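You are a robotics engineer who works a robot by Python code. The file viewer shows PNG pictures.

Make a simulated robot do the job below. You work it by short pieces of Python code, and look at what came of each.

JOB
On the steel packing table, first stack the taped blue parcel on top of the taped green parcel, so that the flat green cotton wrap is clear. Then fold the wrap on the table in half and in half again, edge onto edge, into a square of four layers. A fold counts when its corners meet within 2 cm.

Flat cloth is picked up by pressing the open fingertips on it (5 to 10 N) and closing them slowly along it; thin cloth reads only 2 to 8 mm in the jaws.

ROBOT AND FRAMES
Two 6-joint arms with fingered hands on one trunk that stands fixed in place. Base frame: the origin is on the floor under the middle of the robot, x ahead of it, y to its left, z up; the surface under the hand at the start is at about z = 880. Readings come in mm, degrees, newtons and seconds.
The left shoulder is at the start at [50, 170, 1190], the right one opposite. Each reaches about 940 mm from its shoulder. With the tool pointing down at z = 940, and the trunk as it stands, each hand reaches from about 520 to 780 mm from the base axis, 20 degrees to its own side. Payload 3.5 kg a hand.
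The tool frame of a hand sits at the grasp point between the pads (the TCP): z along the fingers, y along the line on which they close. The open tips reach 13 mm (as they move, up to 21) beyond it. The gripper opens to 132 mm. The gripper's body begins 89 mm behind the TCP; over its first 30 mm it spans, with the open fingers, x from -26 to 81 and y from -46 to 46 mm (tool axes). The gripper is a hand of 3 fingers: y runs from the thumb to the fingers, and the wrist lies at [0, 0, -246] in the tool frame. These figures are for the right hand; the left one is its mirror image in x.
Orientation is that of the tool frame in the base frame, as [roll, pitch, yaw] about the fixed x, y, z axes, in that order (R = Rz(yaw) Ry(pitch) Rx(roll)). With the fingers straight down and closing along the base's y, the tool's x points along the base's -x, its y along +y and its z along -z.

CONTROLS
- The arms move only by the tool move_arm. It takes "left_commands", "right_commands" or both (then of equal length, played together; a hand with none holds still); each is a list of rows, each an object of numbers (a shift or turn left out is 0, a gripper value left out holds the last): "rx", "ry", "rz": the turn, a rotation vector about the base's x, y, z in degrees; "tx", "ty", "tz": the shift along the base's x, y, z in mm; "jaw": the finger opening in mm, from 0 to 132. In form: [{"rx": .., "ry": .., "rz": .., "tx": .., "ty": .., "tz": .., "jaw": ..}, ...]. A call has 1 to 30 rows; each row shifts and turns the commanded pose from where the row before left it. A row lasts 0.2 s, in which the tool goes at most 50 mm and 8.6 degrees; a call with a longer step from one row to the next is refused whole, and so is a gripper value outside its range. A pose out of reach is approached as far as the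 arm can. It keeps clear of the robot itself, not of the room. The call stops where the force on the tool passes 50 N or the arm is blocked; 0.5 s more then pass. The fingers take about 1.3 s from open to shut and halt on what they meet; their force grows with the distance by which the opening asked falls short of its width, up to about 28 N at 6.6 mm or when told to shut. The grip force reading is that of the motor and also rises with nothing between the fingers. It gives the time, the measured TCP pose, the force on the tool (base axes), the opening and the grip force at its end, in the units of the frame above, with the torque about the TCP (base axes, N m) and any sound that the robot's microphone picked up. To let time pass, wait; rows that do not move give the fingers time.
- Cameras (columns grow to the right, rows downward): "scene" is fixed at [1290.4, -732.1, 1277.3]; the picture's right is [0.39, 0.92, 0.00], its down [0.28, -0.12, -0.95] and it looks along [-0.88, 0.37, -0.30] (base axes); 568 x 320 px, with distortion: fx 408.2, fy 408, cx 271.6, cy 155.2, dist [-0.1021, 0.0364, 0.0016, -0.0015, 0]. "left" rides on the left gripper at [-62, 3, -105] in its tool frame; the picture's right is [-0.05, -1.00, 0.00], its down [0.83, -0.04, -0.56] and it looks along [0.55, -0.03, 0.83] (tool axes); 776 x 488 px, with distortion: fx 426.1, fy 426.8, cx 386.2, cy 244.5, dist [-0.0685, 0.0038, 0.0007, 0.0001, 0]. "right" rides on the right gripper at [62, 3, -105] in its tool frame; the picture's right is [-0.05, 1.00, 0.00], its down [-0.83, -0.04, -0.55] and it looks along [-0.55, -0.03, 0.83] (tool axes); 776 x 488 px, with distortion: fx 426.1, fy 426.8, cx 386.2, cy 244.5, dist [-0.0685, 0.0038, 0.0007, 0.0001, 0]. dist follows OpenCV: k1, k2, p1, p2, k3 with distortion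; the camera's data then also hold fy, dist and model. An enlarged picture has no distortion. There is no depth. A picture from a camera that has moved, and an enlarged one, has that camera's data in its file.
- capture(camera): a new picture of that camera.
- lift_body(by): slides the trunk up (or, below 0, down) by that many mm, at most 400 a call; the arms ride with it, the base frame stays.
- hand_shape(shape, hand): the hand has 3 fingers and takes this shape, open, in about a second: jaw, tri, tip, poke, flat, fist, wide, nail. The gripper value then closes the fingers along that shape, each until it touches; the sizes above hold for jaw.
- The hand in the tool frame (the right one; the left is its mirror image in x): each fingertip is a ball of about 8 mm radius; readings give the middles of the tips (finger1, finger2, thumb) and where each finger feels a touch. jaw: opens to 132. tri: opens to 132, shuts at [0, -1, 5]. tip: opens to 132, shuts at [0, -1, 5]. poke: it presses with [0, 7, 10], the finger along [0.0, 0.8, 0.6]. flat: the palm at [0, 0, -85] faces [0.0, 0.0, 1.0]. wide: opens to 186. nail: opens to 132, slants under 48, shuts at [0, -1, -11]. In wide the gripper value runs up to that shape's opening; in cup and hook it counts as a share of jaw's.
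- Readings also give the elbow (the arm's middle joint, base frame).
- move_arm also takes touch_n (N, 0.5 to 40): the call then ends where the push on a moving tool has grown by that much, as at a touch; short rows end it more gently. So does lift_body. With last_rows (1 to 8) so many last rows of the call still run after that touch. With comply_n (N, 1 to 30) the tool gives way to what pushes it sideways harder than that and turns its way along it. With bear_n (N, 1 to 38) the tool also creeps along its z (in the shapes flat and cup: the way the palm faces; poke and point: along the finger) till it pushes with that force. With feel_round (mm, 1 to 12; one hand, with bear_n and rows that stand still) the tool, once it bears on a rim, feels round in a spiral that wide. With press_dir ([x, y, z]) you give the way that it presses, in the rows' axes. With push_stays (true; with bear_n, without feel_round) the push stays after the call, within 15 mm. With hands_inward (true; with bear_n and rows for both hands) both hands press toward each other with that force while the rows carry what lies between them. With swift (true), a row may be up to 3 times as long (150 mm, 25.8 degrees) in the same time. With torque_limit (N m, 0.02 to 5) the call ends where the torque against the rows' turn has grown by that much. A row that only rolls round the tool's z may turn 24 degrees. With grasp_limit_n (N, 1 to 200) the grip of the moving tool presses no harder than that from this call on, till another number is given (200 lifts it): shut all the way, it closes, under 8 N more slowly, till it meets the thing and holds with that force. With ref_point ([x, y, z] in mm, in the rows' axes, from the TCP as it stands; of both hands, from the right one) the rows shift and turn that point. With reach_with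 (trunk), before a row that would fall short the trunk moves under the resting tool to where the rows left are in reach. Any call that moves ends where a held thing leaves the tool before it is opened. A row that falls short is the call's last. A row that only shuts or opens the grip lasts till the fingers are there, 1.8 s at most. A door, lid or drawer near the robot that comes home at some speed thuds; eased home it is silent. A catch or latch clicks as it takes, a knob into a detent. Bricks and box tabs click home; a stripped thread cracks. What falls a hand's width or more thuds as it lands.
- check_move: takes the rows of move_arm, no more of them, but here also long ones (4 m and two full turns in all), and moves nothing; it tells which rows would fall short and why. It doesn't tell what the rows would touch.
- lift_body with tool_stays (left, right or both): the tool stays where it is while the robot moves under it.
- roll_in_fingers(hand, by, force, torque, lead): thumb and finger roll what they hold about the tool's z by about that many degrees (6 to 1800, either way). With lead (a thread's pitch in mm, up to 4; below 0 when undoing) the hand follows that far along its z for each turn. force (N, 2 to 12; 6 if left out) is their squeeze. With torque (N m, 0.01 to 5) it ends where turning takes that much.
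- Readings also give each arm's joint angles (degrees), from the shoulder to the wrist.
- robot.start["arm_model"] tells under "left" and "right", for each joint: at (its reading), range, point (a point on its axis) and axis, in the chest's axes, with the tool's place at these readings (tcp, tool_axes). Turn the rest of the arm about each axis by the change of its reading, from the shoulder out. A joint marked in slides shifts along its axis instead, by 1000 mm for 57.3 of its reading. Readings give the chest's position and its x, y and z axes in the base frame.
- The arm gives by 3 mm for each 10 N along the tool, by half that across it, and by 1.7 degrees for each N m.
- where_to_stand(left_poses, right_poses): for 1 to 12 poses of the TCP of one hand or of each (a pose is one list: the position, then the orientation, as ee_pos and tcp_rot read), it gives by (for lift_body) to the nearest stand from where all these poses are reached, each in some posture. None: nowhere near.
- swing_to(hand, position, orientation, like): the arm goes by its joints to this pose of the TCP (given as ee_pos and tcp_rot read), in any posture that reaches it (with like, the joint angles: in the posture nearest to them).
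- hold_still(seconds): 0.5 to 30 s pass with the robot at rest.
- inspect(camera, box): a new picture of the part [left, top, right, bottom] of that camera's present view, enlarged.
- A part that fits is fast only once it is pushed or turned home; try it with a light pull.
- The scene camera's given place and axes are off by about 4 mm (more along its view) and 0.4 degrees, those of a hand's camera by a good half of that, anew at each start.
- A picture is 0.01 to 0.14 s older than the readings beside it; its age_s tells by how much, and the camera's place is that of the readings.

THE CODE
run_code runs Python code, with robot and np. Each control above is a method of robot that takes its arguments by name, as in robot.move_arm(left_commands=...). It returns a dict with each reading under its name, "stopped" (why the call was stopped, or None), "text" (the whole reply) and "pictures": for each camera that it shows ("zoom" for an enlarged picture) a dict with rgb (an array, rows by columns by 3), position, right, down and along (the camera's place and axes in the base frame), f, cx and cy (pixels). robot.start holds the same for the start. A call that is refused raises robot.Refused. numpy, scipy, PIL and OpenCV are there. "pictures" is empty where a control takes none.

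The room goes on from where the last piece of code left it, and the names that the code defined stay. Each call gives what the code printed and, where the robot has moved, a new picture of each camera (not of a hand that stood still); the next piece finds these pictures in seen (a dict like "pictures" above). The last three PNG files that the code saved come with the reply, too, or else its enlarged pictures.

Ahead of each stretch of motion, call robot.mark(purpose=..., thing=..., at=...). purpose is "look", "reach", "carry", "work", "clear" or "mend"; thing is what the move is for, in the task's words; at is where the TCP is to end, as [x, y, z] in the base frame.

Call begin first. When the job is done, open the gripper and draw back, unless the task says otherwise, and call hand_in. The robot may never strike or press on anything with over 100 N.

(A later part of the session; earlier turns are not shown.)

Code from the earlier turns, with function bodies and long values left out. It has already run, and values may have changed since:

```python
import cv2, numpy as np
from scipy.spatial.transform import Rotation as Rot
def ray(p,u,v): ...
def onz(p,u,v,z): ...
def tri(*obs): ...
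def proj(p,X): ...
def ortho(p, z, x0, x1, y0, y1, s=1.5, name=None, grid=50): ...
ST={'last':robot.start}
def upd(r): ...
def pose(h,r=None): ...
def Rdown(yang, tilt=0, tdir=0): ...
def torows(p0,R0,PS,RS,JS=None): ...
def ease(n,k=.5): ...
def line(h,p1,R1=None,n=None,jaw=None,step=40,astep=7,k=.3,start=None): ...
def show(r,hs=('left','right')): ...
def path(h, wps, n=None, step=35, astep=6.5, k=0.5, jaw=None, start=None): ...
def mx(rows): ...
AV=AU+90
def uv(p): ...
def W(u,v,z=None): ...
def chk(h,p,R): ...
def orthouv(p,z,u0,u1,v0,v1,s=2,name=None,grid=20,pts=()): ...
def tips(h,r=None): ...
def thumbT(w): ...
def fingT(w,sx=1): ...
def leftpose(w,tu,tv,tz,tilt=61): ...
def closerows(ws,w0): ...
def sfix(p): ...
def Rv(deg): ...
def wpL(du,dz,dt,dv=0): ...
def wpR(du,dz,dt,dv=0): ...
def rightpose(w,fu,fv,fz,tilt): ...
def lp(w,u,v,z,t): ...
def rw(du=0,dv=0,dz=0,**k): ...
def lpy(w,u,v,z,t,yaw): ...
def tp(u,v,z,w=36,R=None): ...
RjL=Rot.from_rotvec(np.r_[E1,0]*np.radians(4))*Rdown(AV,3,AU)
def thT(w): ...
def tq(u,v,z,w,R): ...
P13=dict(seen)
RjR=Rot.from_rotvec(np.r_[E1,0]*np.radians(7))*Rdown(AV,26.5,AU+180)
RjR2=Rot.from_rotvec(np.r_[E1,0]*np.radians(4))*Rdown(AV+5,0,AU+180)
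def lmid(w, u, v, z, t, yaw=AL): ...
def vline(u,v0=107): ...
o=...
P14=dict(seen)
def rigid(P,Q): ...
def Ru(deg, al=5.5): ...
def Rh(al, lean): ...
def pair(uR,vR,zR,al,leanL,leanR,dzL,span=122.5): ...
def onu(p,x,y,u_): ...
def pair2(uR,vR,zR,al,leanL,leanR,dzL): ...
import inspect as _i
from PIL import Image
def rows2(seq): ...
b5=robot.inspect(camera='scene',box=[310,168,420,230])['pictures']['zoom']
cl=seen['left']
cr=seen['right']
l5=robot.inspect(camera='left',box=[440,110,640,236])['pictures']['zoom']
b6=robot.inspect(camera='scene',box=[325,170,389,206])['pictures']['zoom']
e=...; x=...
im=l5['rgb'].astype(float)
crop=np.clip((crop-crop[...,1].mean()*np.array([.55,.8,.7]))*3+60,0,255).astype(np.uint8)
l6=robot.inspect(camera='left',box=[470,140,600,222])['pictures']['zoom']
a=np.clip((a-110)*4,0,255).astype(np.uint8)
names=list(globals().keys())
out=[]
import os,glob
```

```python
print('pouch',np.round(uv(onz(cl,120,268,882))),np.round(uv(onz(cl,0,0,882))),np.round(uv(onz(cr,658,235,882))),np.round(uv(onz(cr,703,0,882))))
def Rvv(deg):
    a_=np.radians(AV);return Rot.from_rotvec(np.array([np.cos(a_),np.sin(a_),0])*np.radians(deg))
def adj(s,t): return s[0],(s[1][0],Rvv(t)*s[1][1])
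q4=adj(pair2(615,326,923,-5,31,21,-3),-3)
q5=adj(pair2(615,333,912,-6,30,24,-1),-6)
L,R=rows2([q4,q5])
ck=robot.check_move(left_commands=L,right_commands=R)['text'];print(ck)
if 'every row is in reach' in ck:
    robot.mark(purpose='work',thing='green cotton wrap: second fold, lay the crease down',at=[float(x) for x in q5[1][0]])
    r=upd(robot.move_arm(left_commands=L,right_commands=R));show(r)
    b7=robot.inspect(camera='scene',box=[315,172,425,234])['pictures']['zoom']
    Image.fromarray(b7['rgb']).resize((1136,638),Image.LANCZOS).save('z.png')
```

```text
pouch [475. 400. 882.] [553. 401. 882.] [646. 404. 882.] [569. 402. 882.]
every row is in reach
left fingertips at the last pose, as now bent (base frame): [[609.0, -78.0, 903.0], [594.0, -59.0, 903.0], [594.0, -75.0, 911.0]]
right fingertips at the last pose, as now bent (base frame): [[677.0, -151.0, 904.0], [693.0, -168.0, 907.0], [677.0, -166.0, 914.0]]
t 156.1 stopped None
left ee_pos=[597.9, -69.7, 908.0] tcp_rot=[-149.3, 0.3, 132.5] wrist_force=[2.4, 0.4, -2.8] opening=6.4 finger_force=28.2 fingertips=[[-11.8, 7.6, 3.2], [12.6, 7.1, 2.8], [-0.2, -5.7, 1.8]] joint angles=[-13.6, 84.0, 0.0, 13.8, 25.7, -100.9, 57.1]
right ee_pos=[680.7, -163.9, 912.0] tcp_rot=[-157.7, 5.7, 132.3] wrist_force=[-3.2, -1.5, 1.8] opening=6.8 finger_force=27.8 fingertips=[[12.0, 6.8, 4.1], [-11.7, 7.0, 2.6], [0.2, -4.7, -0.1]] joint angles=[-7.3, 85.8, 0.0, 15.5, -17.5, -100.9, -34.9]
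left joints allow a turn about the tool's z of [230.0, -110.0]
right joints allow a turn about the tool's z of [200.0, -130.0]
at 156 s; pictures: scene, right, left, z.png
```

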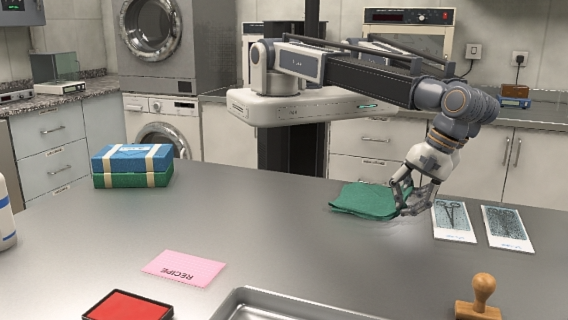

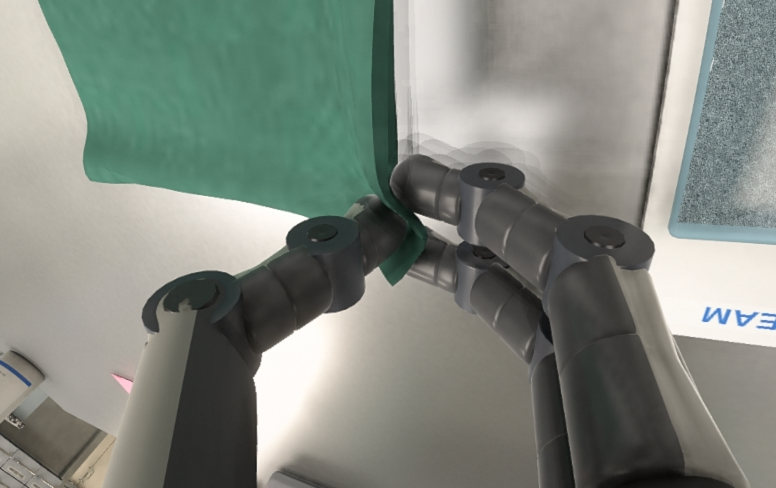

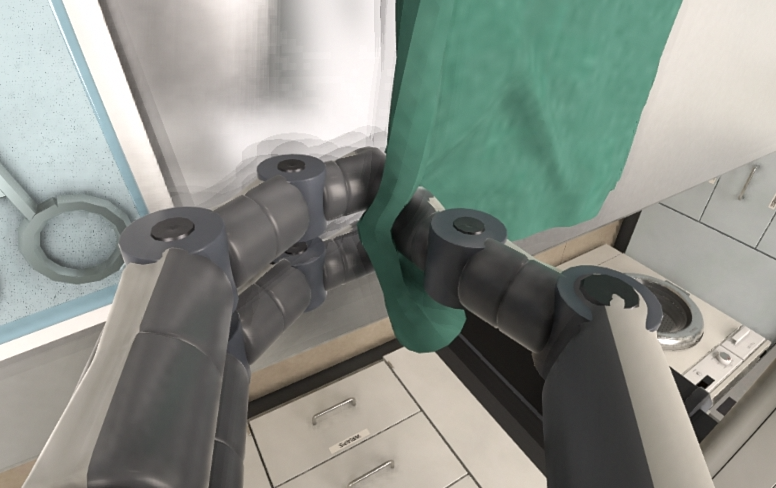

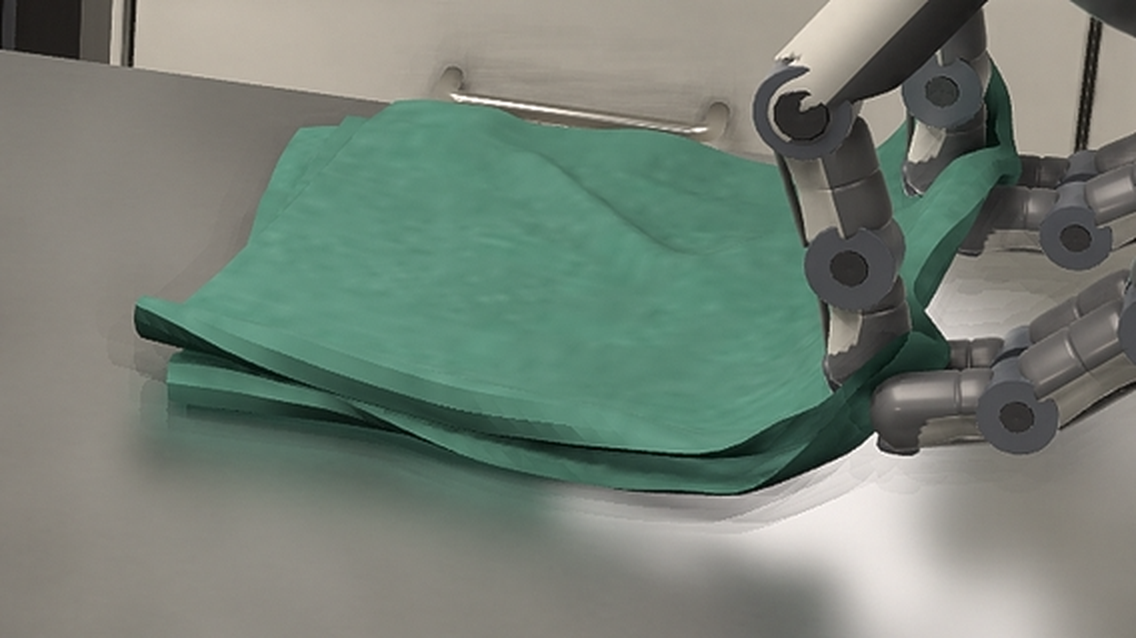

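```python
pL0,RL0=pose('left');pR0,RR0=pose('right');uL=uv(pL0);uR=uv(pR0)
seqL=[];seqR=[]
for (dv,dz,lL,lR,t) in [(0,2,29,20,-3),(3,6,28,17,-1),(11,18,26,13,0),(19,38,24,9,0),(21,58,22,6,0),(21,68,22,5,0)]:
    seqL.append((W(uL[0]+dv*.1,uL[1]+dv,uL[2]+dz),Rh(-6,lL)))
    seqR.append((W(uR[0]+dv*.1,uR[1]+dv,uR[2]+dz),Rvv(t)*Rh(-6,lR)))
J=[26,42,48,52,60,66]
L=torows(pL0,RL0,[s[0] for s in seqL],[s[1] for s in seqL],J)
R=torows(pR0,RR0,[s[0] for s in seqR],[s[1] for s in seqR],J)
print(mx(L),mx(R))
ck=robot.check_move(left_commands=L,right_commands=R)['text'];print(ck)
if 'every row is in reach' in ck:
    robot.mark(purpose='clear',thing='green cotton wrap: let go of the second crease',at=[float(x) for x in seqR[-1][0]])
    r=upd(robot.move_arm(left_commands=L,right_commands=R));show(r)
    b8=robot.inspect(camera='scene',box=[315,172,435,240])['pictures']['zoom']
    Image.fromarray(b8['rgb']).resize((1136,638),Image.LANCZOS).save('z.png')
```

```text
(6, np.float64(21.555418768634475), np.float64(2.0000000000000013)) (6, np.float64(21.555418768634468), np.float64(4.020369453642701))
every row is in reach
left fingertips at the last pose, as now bent (base frame): [[626.0, -63.0, 971.0], [610.0, -45.0, 971.0], [609.0, -61.0, 978.0]]
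right fingertips at the last pose, as now bent (base frame): [[693.0, -135.0, 975.0], [709.0, -153.0, 976.0], [693.0, -152.0, 980.0]]
t 161.7 stopped None
left ee_pos=[613.8, -58.6, 976.4] tcp_rot=[-159.0, -0.4, 131.8] wrist_force=[0.7, 0.0, 0.4] opening=64.1 finger_force=0.1 fingertips=[[-12.0, 40.5, 5.4], [12.4, 40.9, 5.1], [0.0, -41.2, 4.2]] joint angles=[-15.1, 91.4, 0.0, 13.3, 17.7, -102.9, 59.2]
right ee_pos=[697.1, -148.2, 981.4] tcp_rot=[-173.9, 0.7, 131.9] wrist_force=[0.6, 0.4, -0.2] opening=63.9 finger_force=0.1 fingertips=[[11.2, 39.7, 4.3], [-11.6, 40.4, 4.7], [-0.5, -41.6, 3.8]] joint angles=[-3.5, 93.1, 0.0, 14.0, -4.3, -97.4, -38.7]
left joints allow a turn about the tool's z of [230.0, -110.0]
right joints allow a turn about the tool's z of [210.0, -130.0]
at 162 s; pictures: scene, right, left, z.png
```

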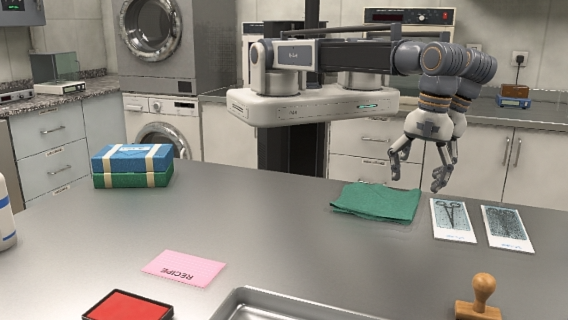

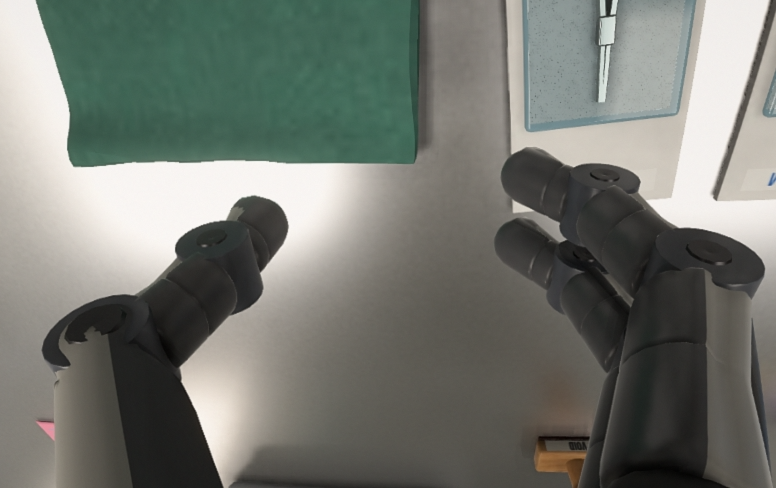

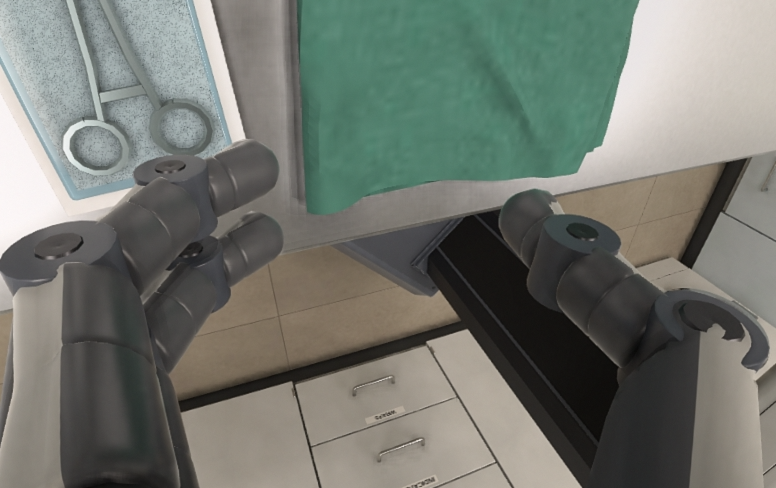

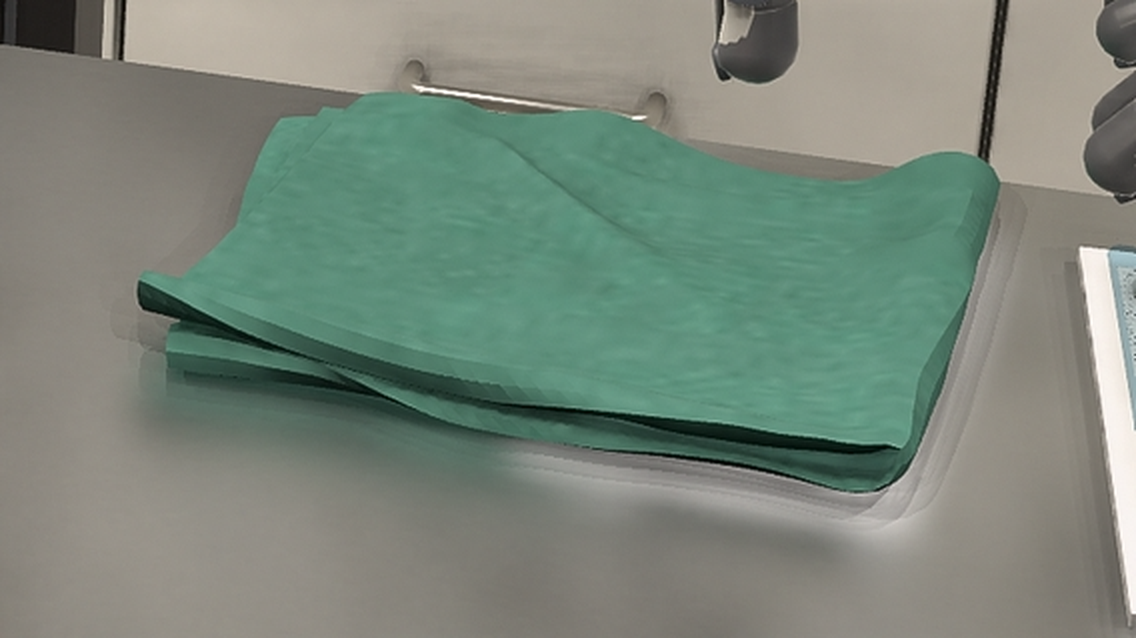

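```python
cl=seen['left'];cr=seen['right']
l7=robot.inspect(camera='left',box=[520,100,650,182])['pictures']['zoom']
l8=robot.inspect(camera='left',box=[285,30,645,256])['pictures']['zoom']
r7=robot.inspect(camera='right',box=[20,70,200,183])['pictures']['zoom']
b9=robot.inspect(camera='scene',box=[325,174,389,210])['pictures']['zoom']
def enh(p,lo,g,size=None):
    a=np.clip((p['rgb'].astype(float)[...,1]-lo)*g,0,255).astype(np.uint8);im=Image.fromarray(a)
    return im.resize(size,Image.LANCZOS) if size else im
enh(l7,95,3.5).save('l.png');Image.fromarray(l8['rgb']).save('r.png')
Image.fromarray(b9['rgb']).resize((1136,638),Image.LANCZOS).save('z.png')
```

```text
at 162 s; pictures: l.png, r.png, z.png
```

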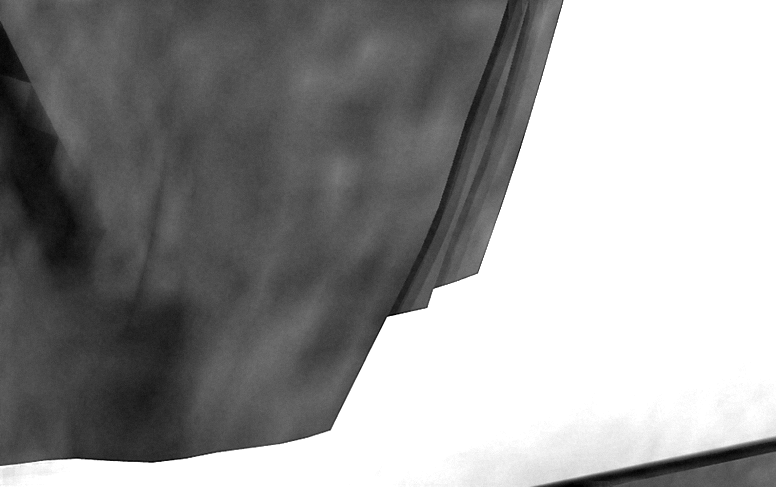

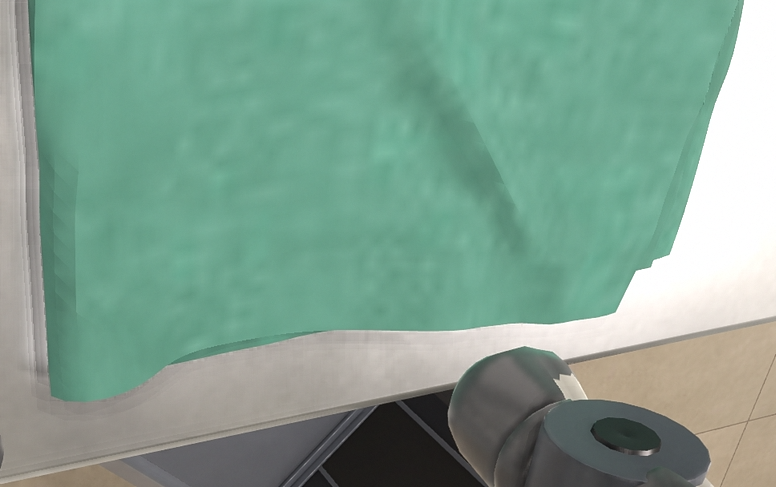

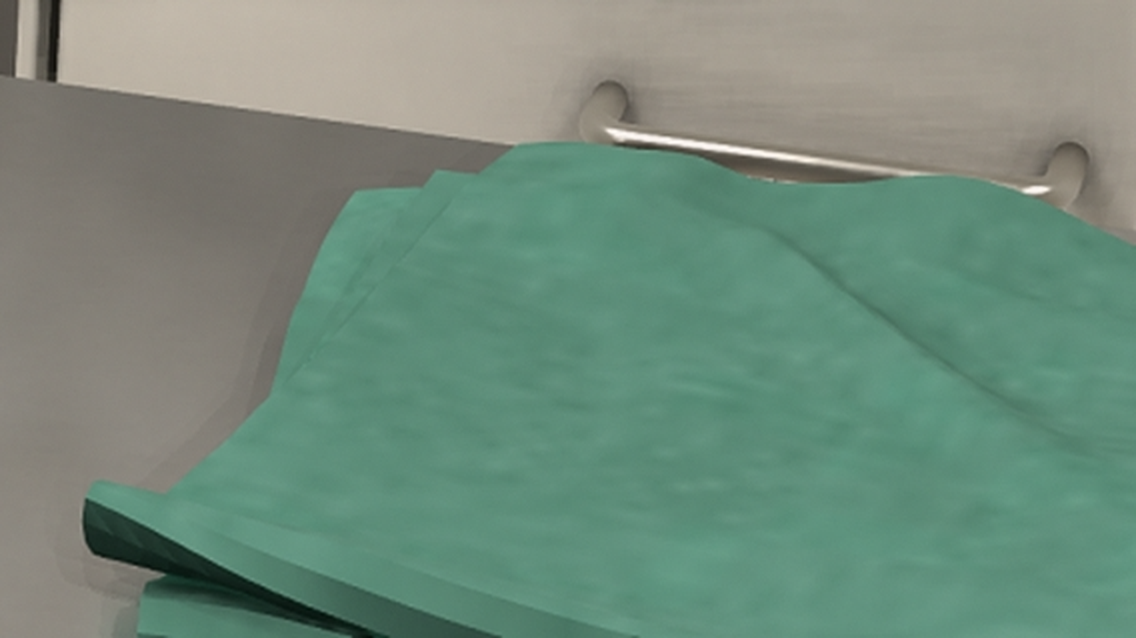

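```python
for nm,a,b in [('A',(331,430),(515,144)),('2nd',(427,307),(436,170)),('3rd',(478,273),(356,191))]:
    x,e=tri((l7,*a),(sfix(b9),b[0]/2,b[1]/2));print(nm,np.round(uv(x),1),e,'| on z884',np.round(uv(onz(l7,*a,884)),1),np.round(uv(onz(sfix(b9),b[0]/2,b[1]/2,884)),1))
print('table edge left cam',np.round(uv(onz(l7,540,484,880)),1),np.round(uv(onz(l7,770,438,880)),1),' scene',np.round(uv(onz(sfix(b9),0,37,880)),1),np.round(uv(onz(sfix(b9),250,72,880)),1))
print('ER',[np.round(q,1) for q in (lambda t:(uv(t[0]),t[1]))(tri((sfix(b8),69.5,146),(cr,74,166)))])
print('EL',np.round(uv(onz(sfix(b8),83,177,885)),1))
print('far crease end',[np.round(q,1) for q in (lambda t:(uv(t[0]),t[1]))(tri((sfix(b8),452,228),(cr,413,163)))])
print('near crease end',[np.round(q,1) for q in (lambda t:(uv(t[0]),t[1]))(tri((sfix(b8),499,90),(l8,52,396)))])
o1=orthouv(cl,886,400,560,160,400,s=4,grid=20)
o2=orthouv(cr,888,540,660,160,400,s=4,grid=20)
Image.fromarray(np.vstack([o2,o1])).save('o1.png')
Image.fromarray(r7['rgb']).save('r.png')
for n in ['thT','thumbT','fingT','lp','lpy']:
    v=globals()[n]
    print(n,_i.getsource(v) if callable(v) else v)
print(np.round(RjL.as_euler('xyz',degrees=True),1),np.round(RjR.as_euler('xyz',degrees=True),1),np.round(RjR2.as_euler('xyz',degrees=True),1))
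```

```text
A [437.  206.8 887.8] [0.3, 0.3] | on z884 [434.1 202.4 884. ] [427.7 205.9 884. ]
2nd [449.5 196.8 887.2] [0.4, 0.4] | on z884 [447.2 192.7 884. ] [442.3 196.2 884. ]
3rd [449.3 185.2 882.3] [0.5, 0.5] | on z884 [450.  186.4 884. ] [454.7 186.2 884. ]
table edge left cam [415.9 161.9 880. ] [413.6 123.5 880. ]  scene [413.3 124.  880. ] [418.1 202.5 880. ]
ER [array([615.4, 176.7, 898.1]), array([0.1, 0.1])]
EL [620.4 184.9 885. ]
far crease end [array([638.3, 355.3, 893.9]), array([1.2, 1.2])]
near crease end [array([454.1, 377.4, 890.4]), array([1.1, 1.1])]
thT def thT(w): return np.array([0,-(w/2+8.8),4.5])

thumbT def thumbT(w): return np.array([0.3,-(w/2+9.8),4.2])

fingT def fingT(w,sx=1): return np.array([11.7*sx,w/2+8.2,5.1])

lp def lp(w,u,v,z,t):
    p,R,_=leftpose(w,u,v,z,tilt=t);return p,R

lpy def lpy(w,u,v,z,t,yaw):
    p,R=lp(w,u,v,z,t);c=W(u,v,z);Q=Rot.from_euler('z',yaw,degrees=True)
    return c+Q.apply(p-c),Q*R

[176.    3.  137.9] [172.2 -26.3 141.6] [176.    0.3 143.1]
at 162 s; pictures: o1.png, r.png
```

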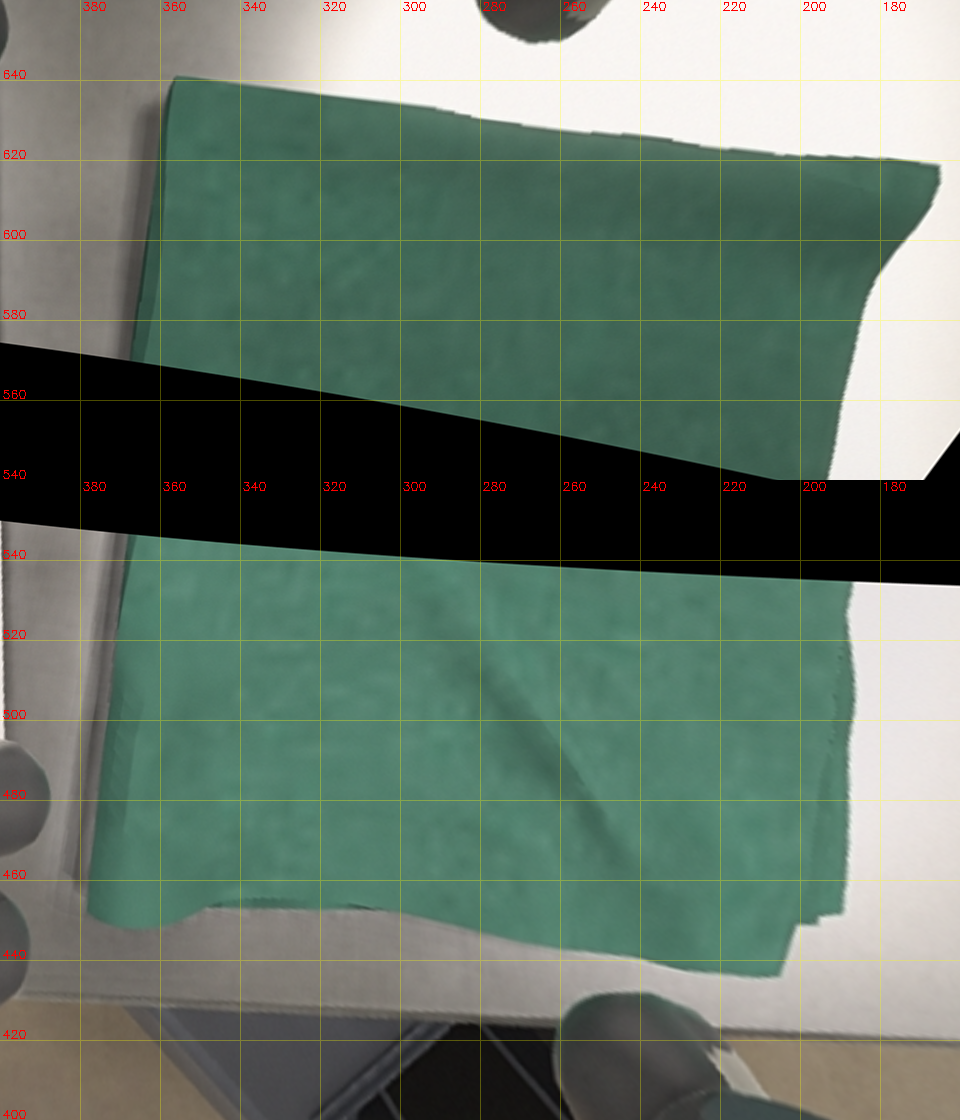

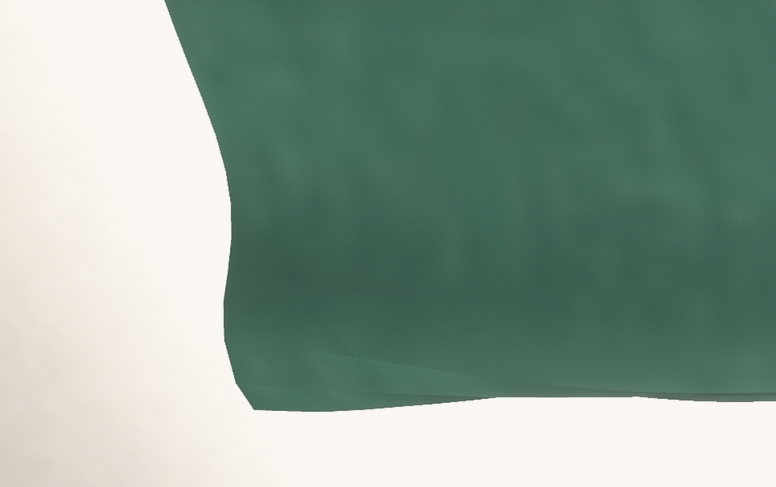

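```python
for n in ['P11','P12','P13','P14']:
    v=globals()[n];print(n,type(v),{k:(np.round(uv(np.array(p['position']))),p['rgb'].shape) for k,p in v.items()} if isinstance(v,dict) else '')
def crop(p,box,s):
    return np.array(Image.fromarray(p['rgb'][box[1]:box[3],box[0]:box[2]]).resize(((box[2]-box[0])*s,(box[3]-box[1])*s),Image.LANCZOS))
Image.fromarray(np.vstack([np.hstack([P13['left']['rgb'],P13['right']['rgb']]),np.hstack([P14['left']['rgb'],P14['right']['rgb']])])).save('o2.png')
Image.fromarray(np.vstack([crop(P13['scene'],(230,150,420,240),6),crop(P14['scene'],(230,150,420,240),6)])).save('o3.png')
```

```text
P11 <class 'dict'> {'scene': (array([1449.,  317., 1277.]), (320, 568, 3)), 'right': (array([ 557.,   95., 1001.]), (488, 776, 3)), 'left': (array([ 481.,  304., 1036.]), (488, 776, 3))}
P12 <class 'dict'> {'scene': (array([1449.,  317., 1277.]), (320, 568, 3)), 'right': (array([ 558.,   95., 1000.]), (488, 776, 3)), 'left': (array([ 469.,  283., 1035.]), (488, 776, 3))}
P13 <class 'dict'> {'scene': (array([1449.,  317., 1277.]), (320, 568, 3)), 'right': (array([ 549.,  105., 1031.]), (488, 776, 3)), 'left': (array([ 494.,  291., 1047.]), (488, 776, 3))}
P14 <class 'dict'> {'scene': (array([1449.,  317., 1277.]), (320, 568, 3)), 'right': (array([548., 118., 997.]), (488, 776, 3)), 'left': (array([ 477.,   81., 1014.]), (488, 776, 3))}
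at 162 s; pictures: o2.png, o3.png
```

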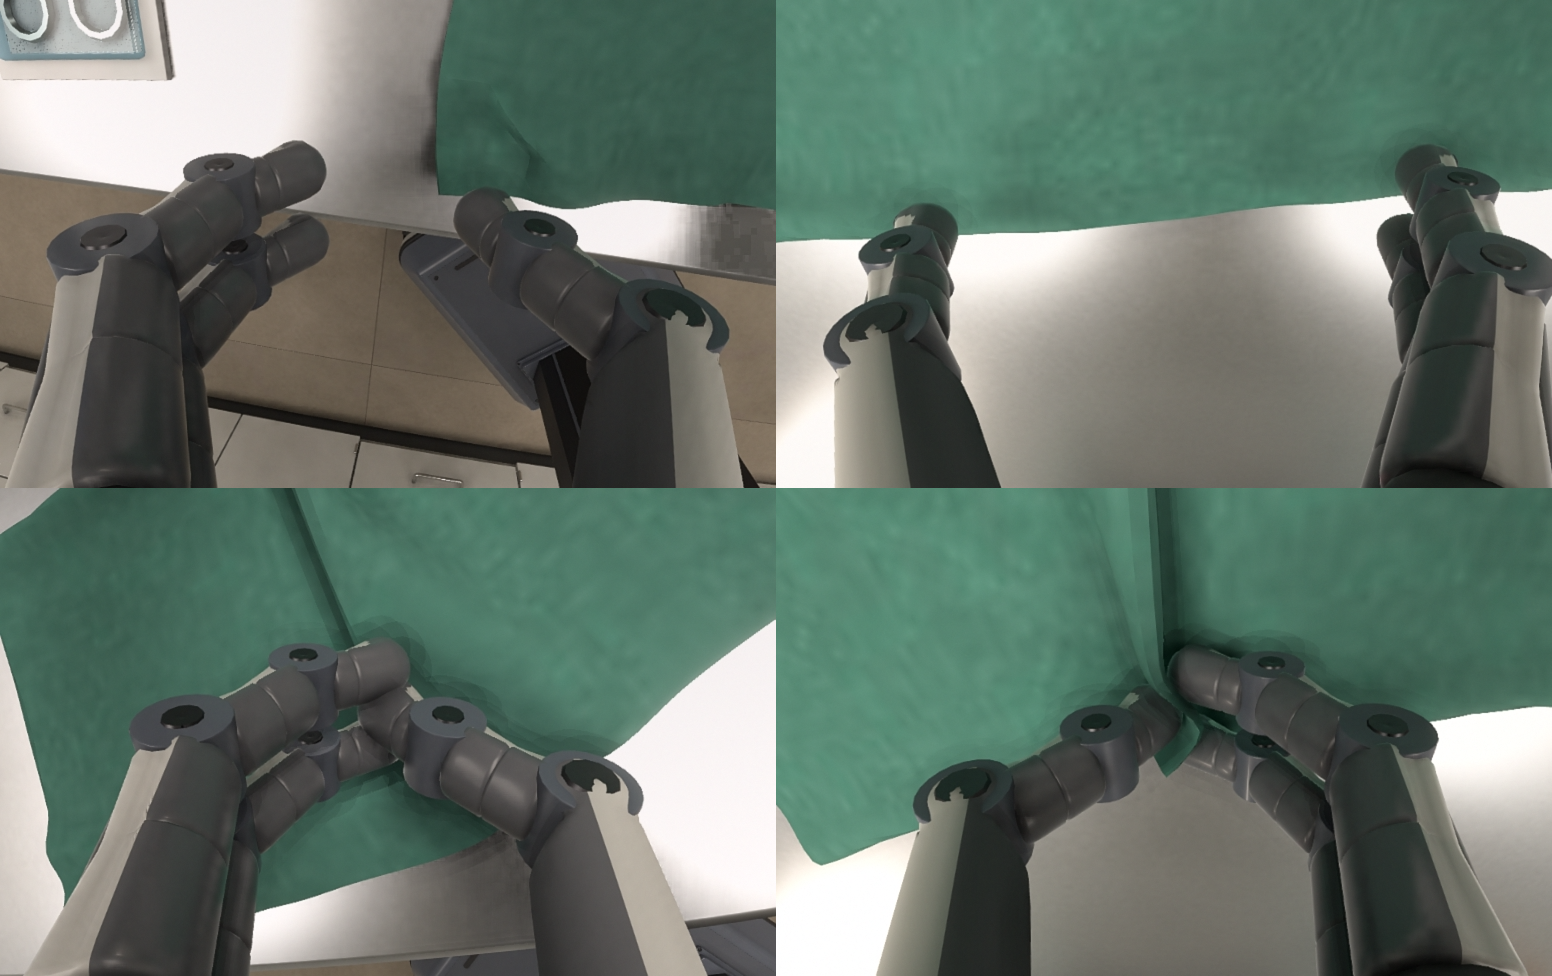

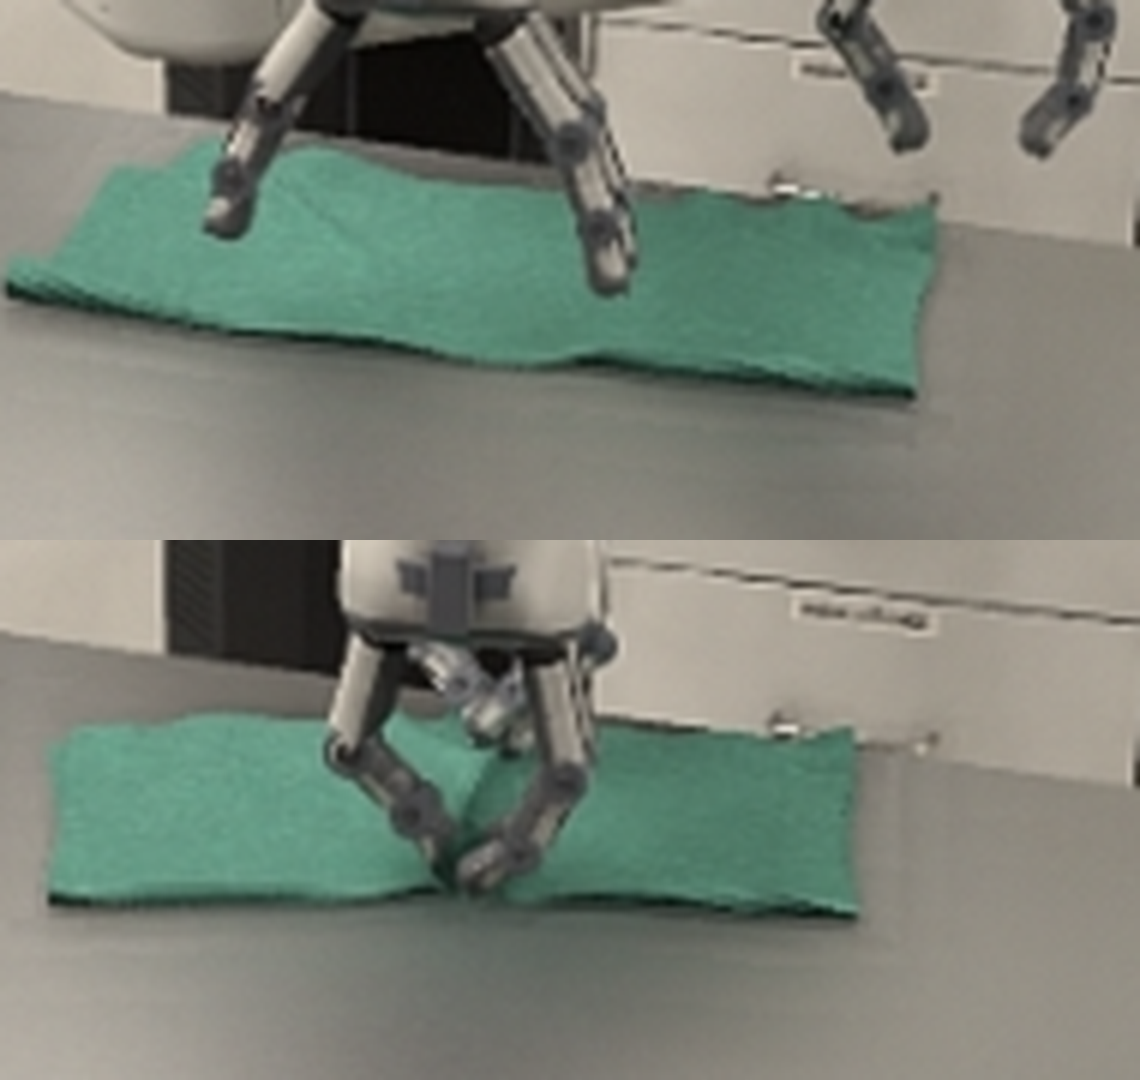

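```python
RLt=Rdown(AV+20);RRf=Rh(2,12)
def fq(u,v,z,R): return W(u,v,z)-R.apply([0,74.2,5]),R
hL=tq(440,224,916,132,RLt);hR=fq(486,185,916,RRf)
print(np.round(uv(hL[0])),np.round(uv(hR[0])))
n=11
R=path('right',[(W(590,260,985),Rh(-3,6)),(W(520,145,968),Rh(1,10)),hR],n=n,jaw=[80,98,116]+[132]*(n-3))
L=[dict(jaw=80.),dict(jaw=98.)]+path('left',[(W(462,340,968),Rh(4,16)),(W(425,303,945),Rh(17,4)),hL],n=n-2,jaw=[116]+[132]*(n-3))
print(mx(L),mx(R))
ck=robot.check_move(left_commands=L,right_commands=R)['text'];print(ck)
low=fq(486,185,888,RRf)
print(robot.check_move(right_commands=R+line('right',low[0],low[1],n=2,start=hR))['text'])
```

```text
[414. 294. 920.] [488. 113. 936.]
(11, np.float64(16.0414048544116), np.float64(4.887396838109841)) (11, np.float64(35.21904879339021), np.float64(1.4079515870389634))
every row is in reach
left fingertips at the last pose, as now bent (base frame): [[531.0, -24.0, 916.0], [509.0, -15.0, 916.0], [490.0, -94.0, 917.0]]
right fingertips at the last pose, as now bent (base frame): [[454.0, -205.0, 921.0], [472.0, -220.0, 921.0], [412.0, -273.0, 939.0]]
every row is in reach
right fingertips at the last pose, as now bent (base frame): [[454.0, -205.0, 893.0], [472.0, -220.0, 893.0], [412.0, -273.0, 911.0]]
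at 162 s; pictures: scene
```

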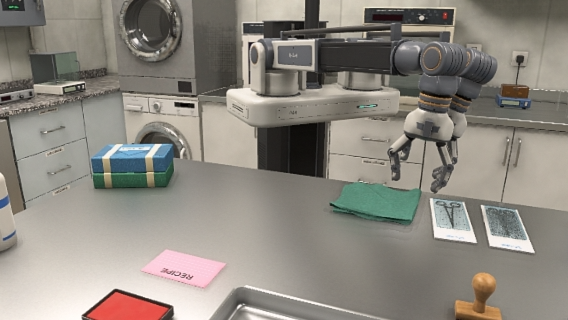

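```python
robot.mark(purpose='mend',thing='green cotton wrap: square up the top corner of the second fold',at=[float(x) for x in hR[0]])
r=upd(robot.move_arm(left_commands=L,right_commands=R));show(r)
print(np.round(tips('left'),1));print(np.round(tips('right'),1))
P15=r['pictures']
b10=robot.inspect(camera='scene',box=[315,160,415,216])['pictures']['zoom']
Image.fromarray(b10['rgb']).resize((1136,638),Image.LANCZOS).save('z.png')
```

```text
t 164.5 stopped None
left ee_pos=[506.1, -55.2, 920.9] tcp_rot=[179.9, 0.0, 157.9] wrist_force=[-0.7, -0.2, 0.0] opening=131.4 finger_force=0.1 fingertips=[[-11.9, 74.1, 5.8], [11.8, 74.0, 4.6], [-0.5, -74.9, 3.9]] joint angles=[-26.4, 87.4, 0.0, 5.0, -0.1, -87.3, 94.4]
right ee_pos=[439.3, -241.6, 934.4] tcp_rot=[-168.3, -0.4, 139.7] wrist_force=[0.6, 1.2, -0.5] opening=131.7 finger_force=0.0 fingertips=[[12.1, 74.3, 4.6], [-12.3, 74.4, 5.0], [0.1, -74.5, 4.1]] joint angles=[4.5, 88.1, 0.0, 0.2, -9.4, -95.2, -54.5]
left joints allow a turn about the tool's z of [260.0, -70.0]
right joints allow a turn about the tool's z of [220.0, -110.0]
[[399.6 370.6 915.2]
 [377.4 362.5 916.4]
 [439.4 226.6 916.9]]
[[474.1 185.  914.9]
 [498.5 185.7 914.3]
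 [490.3  39.8 945.5]]
at 165 s; pictures: scene, right, left, z.png
```

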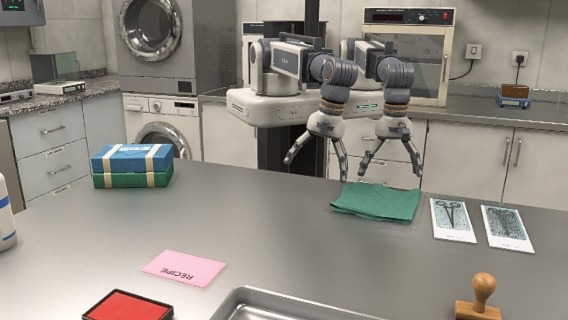

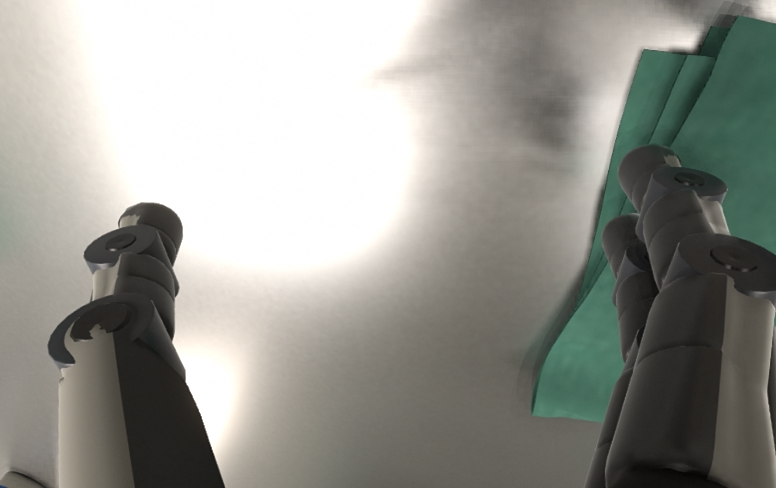

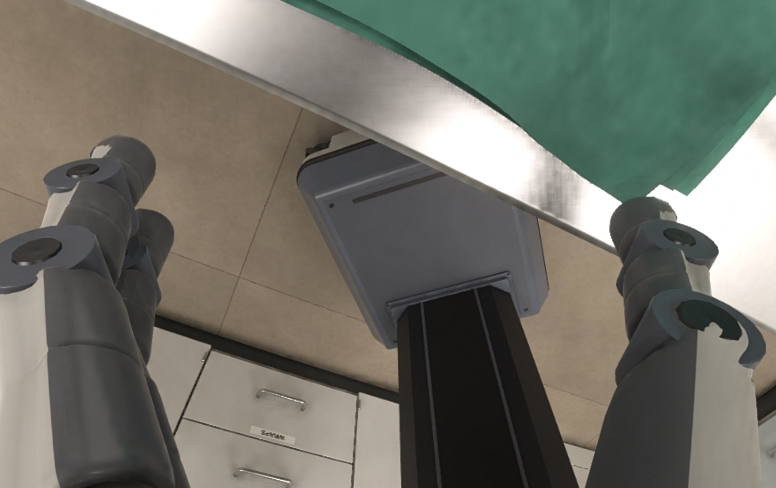

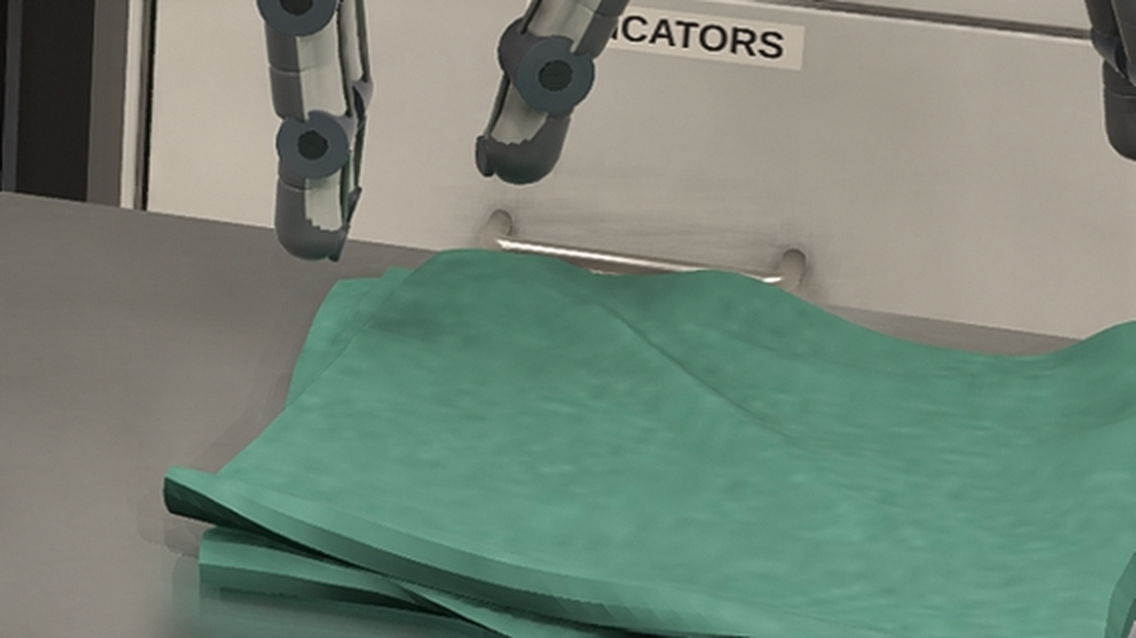

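```python
r8=robot.inspect(camera='right',box=[616,0,776,100])['pictures']['zoom']
a=r8['rgb'].astype(float)/255;Image.fromarray((a**0.6*255).astype(np.uint8)).save('r.png')
l9=robot.inspect(camera='left',box=[560,100,740,213])['pictures']['zoom']
a=l9['rgb'].astype(float)/255;Image.fromarray((a**0.7*255).astype(np.uint8)).save('l.png')
r9=robot.inspect(camera='right',box=[440,180,776,440])['pictures']['zoom']
a=r9['rgb'].astype(float)/255;Image.fromarray((a**0.7*255).astype(np.uint8)).save('o1.png')
```

```text
at 165 s; pictures: r.png, l.png, o1.png
```

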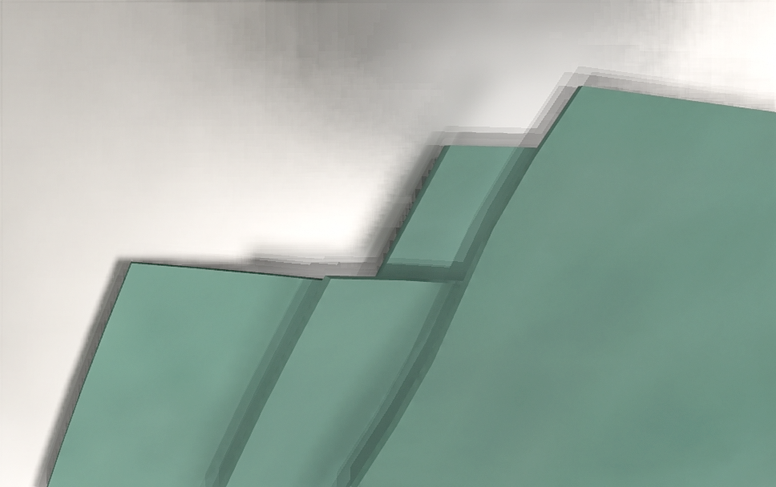

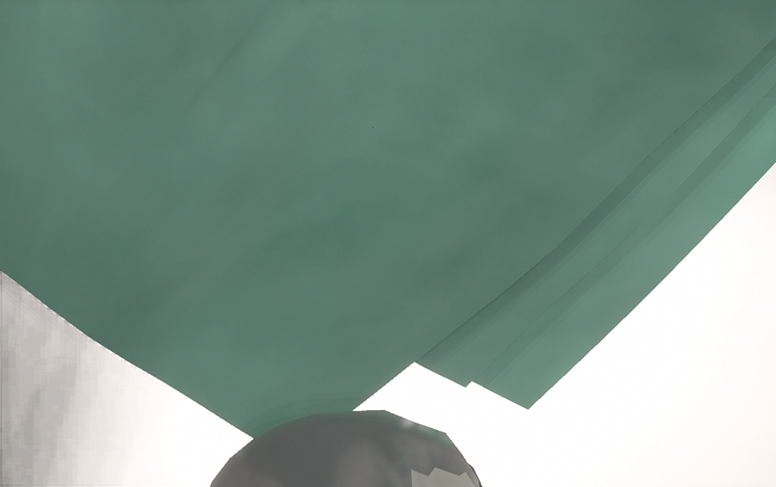

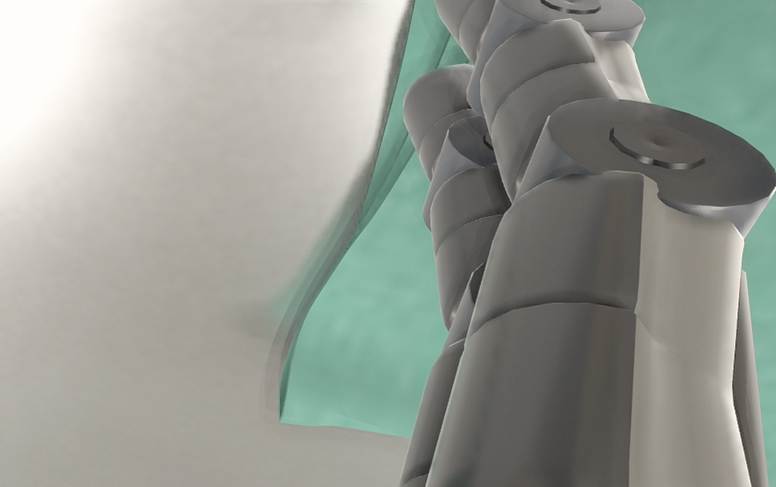

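```python
def T3(*o):
    x,e=tri(*o);return np.round(uv(x),1),e
print('A',T3((r8,583,86),(l7,331,430),(sfix(b9),257.5,72)),T3((r8,583,86),(l7,331,430)))
print('D',T3((r8,330,277),(l7,427,307),(l9,466,387),(sfix(b9),218,85)),T3((r8,330,277),(l9,466,387)))
print('C',T3((r8,132,263),(l7,478,273),(l9,528,409),(sfix(b9),178,95.5)),T3((r8,132,263),(l9,528,409)))
for z_ in (881,882,883): print('B',z_,np.round(uv(onz(r8,444,146,z_)),1),'C',np.round(uv(onz(r8,132,263,z_)),1))
print('A',np.round(uv(onz(r8,583,86,887.5)),1),'D',np.round(uv(onz(r8,330,277,886.5)),1))
print(np.round(uv(np.array(r8['position']))))
```

```text
A (array([437.2, 207.5, 888.3]), [0.9, 0.4, 0.8]) (array([437.2, 207.8, 889.1]), [0.4, 0.4])
D (array([449. , 197. , 887.6]), [1.0, 0.5, 0.7, 0.9]) (array([448.7, 197.3, 888.8]), [0.4, 0.4])
C (array([448.9, 185.5, 882.7]), [1.0, 0.5, 0.8, 0.9]) (array([448.5, 185.9, 884.1]), [0.3, 0.3])
B 881 [441.  204.8 881. ] C [448.6 186.9 881. ]
B 882 [440.9 204.3 882. ] C [448.5 186.6 882. ]
B 883 [440.8 203.9 883. ] C [448.4 186.3 883. ]
A [437.  208.7 887.5] D [448.7 198.3 886.5]
[ 426.  137. 1037.]
at 165 s; pictures: none, as the robot has not moved
```

```python
pr=P15['right'];pl=P15['left']
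o=orthouv(pr,883,430,530,170,240,s=9,grid=10);o=((o/255.)**0.65*255).astype(np.uint8)
o2=orthouv(pl,887,420,520,170,310,s=9,grid=10);o2=((o2/255.)**0.75*255).astype(np.uint8)
Image.fromarray(o).save('o1.png');Image.fromarray(o2).save('o2.png')
# check the tips against their pictures
for h,p in (('left',pl),('right',pr)):
    P_,R_=pose(h);print(h,np.round(proj(p,[P_+R_.apply(t) for t in ST['last'][h+'_fingertips']])))
    print(np.round(proj(sfix(b10),[P_+R_.apply(t) for t in ST['last'][h+'_fingertips']])*2))
```

```text
Traceback (most recent call last):
  File "code114", line 2, in <module>
    pr=P15['right'];pl=P15['left']
       ~~~^^^^^^^^^
KeyError: 'right'
at 165 s; pictures: none, as the robot has not moved
```

```python
P15={k:robot.capture(camera=k)['pictures'][k] for k in('left','right','scene')}
pr=P15['right'];pl=P15['left']
o=orthouv(pr,883,430,530,170,240,s=9,grid=10);o=((o/255.)**0.65*255).astype(np.uint8)
o2=orthouv(pl,887,420,520,170,310,s=9,grid=10);o2=((o2/255.)**0.75*255).astype(np.uint8)
Image.fromarray(o).save('o1.png');Image.fromarray(o2).save('o2.png')
for h,p in (('left',pl),('right',pr)):
    P_,R_=pose(h);print(h,np.round(proj(p,[P_+R_.apply(t) for t in ST['last'][h+'_fingertips']])).tolist())
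    print(np.round(proj(sfix(b10),[P_+R_.apply(t) for t in ST['last'][h+'_fingertips']])*2).tolist())
```

```text
left [[126.0, 160.0], [144.0, 233.0], [631.0, 223.0]]
[[1191.0, 166.0], [1154.0, 126.0], [532.0, 145.0]]
right [[648.0, 165.0], [626.0, 237.0], [143.0, 226.0]]
[[327.0, 183.0], [312.0, 222.0], [-305.0, 11.0]]
at 165 s; pictures: o1.png, o2.png
```

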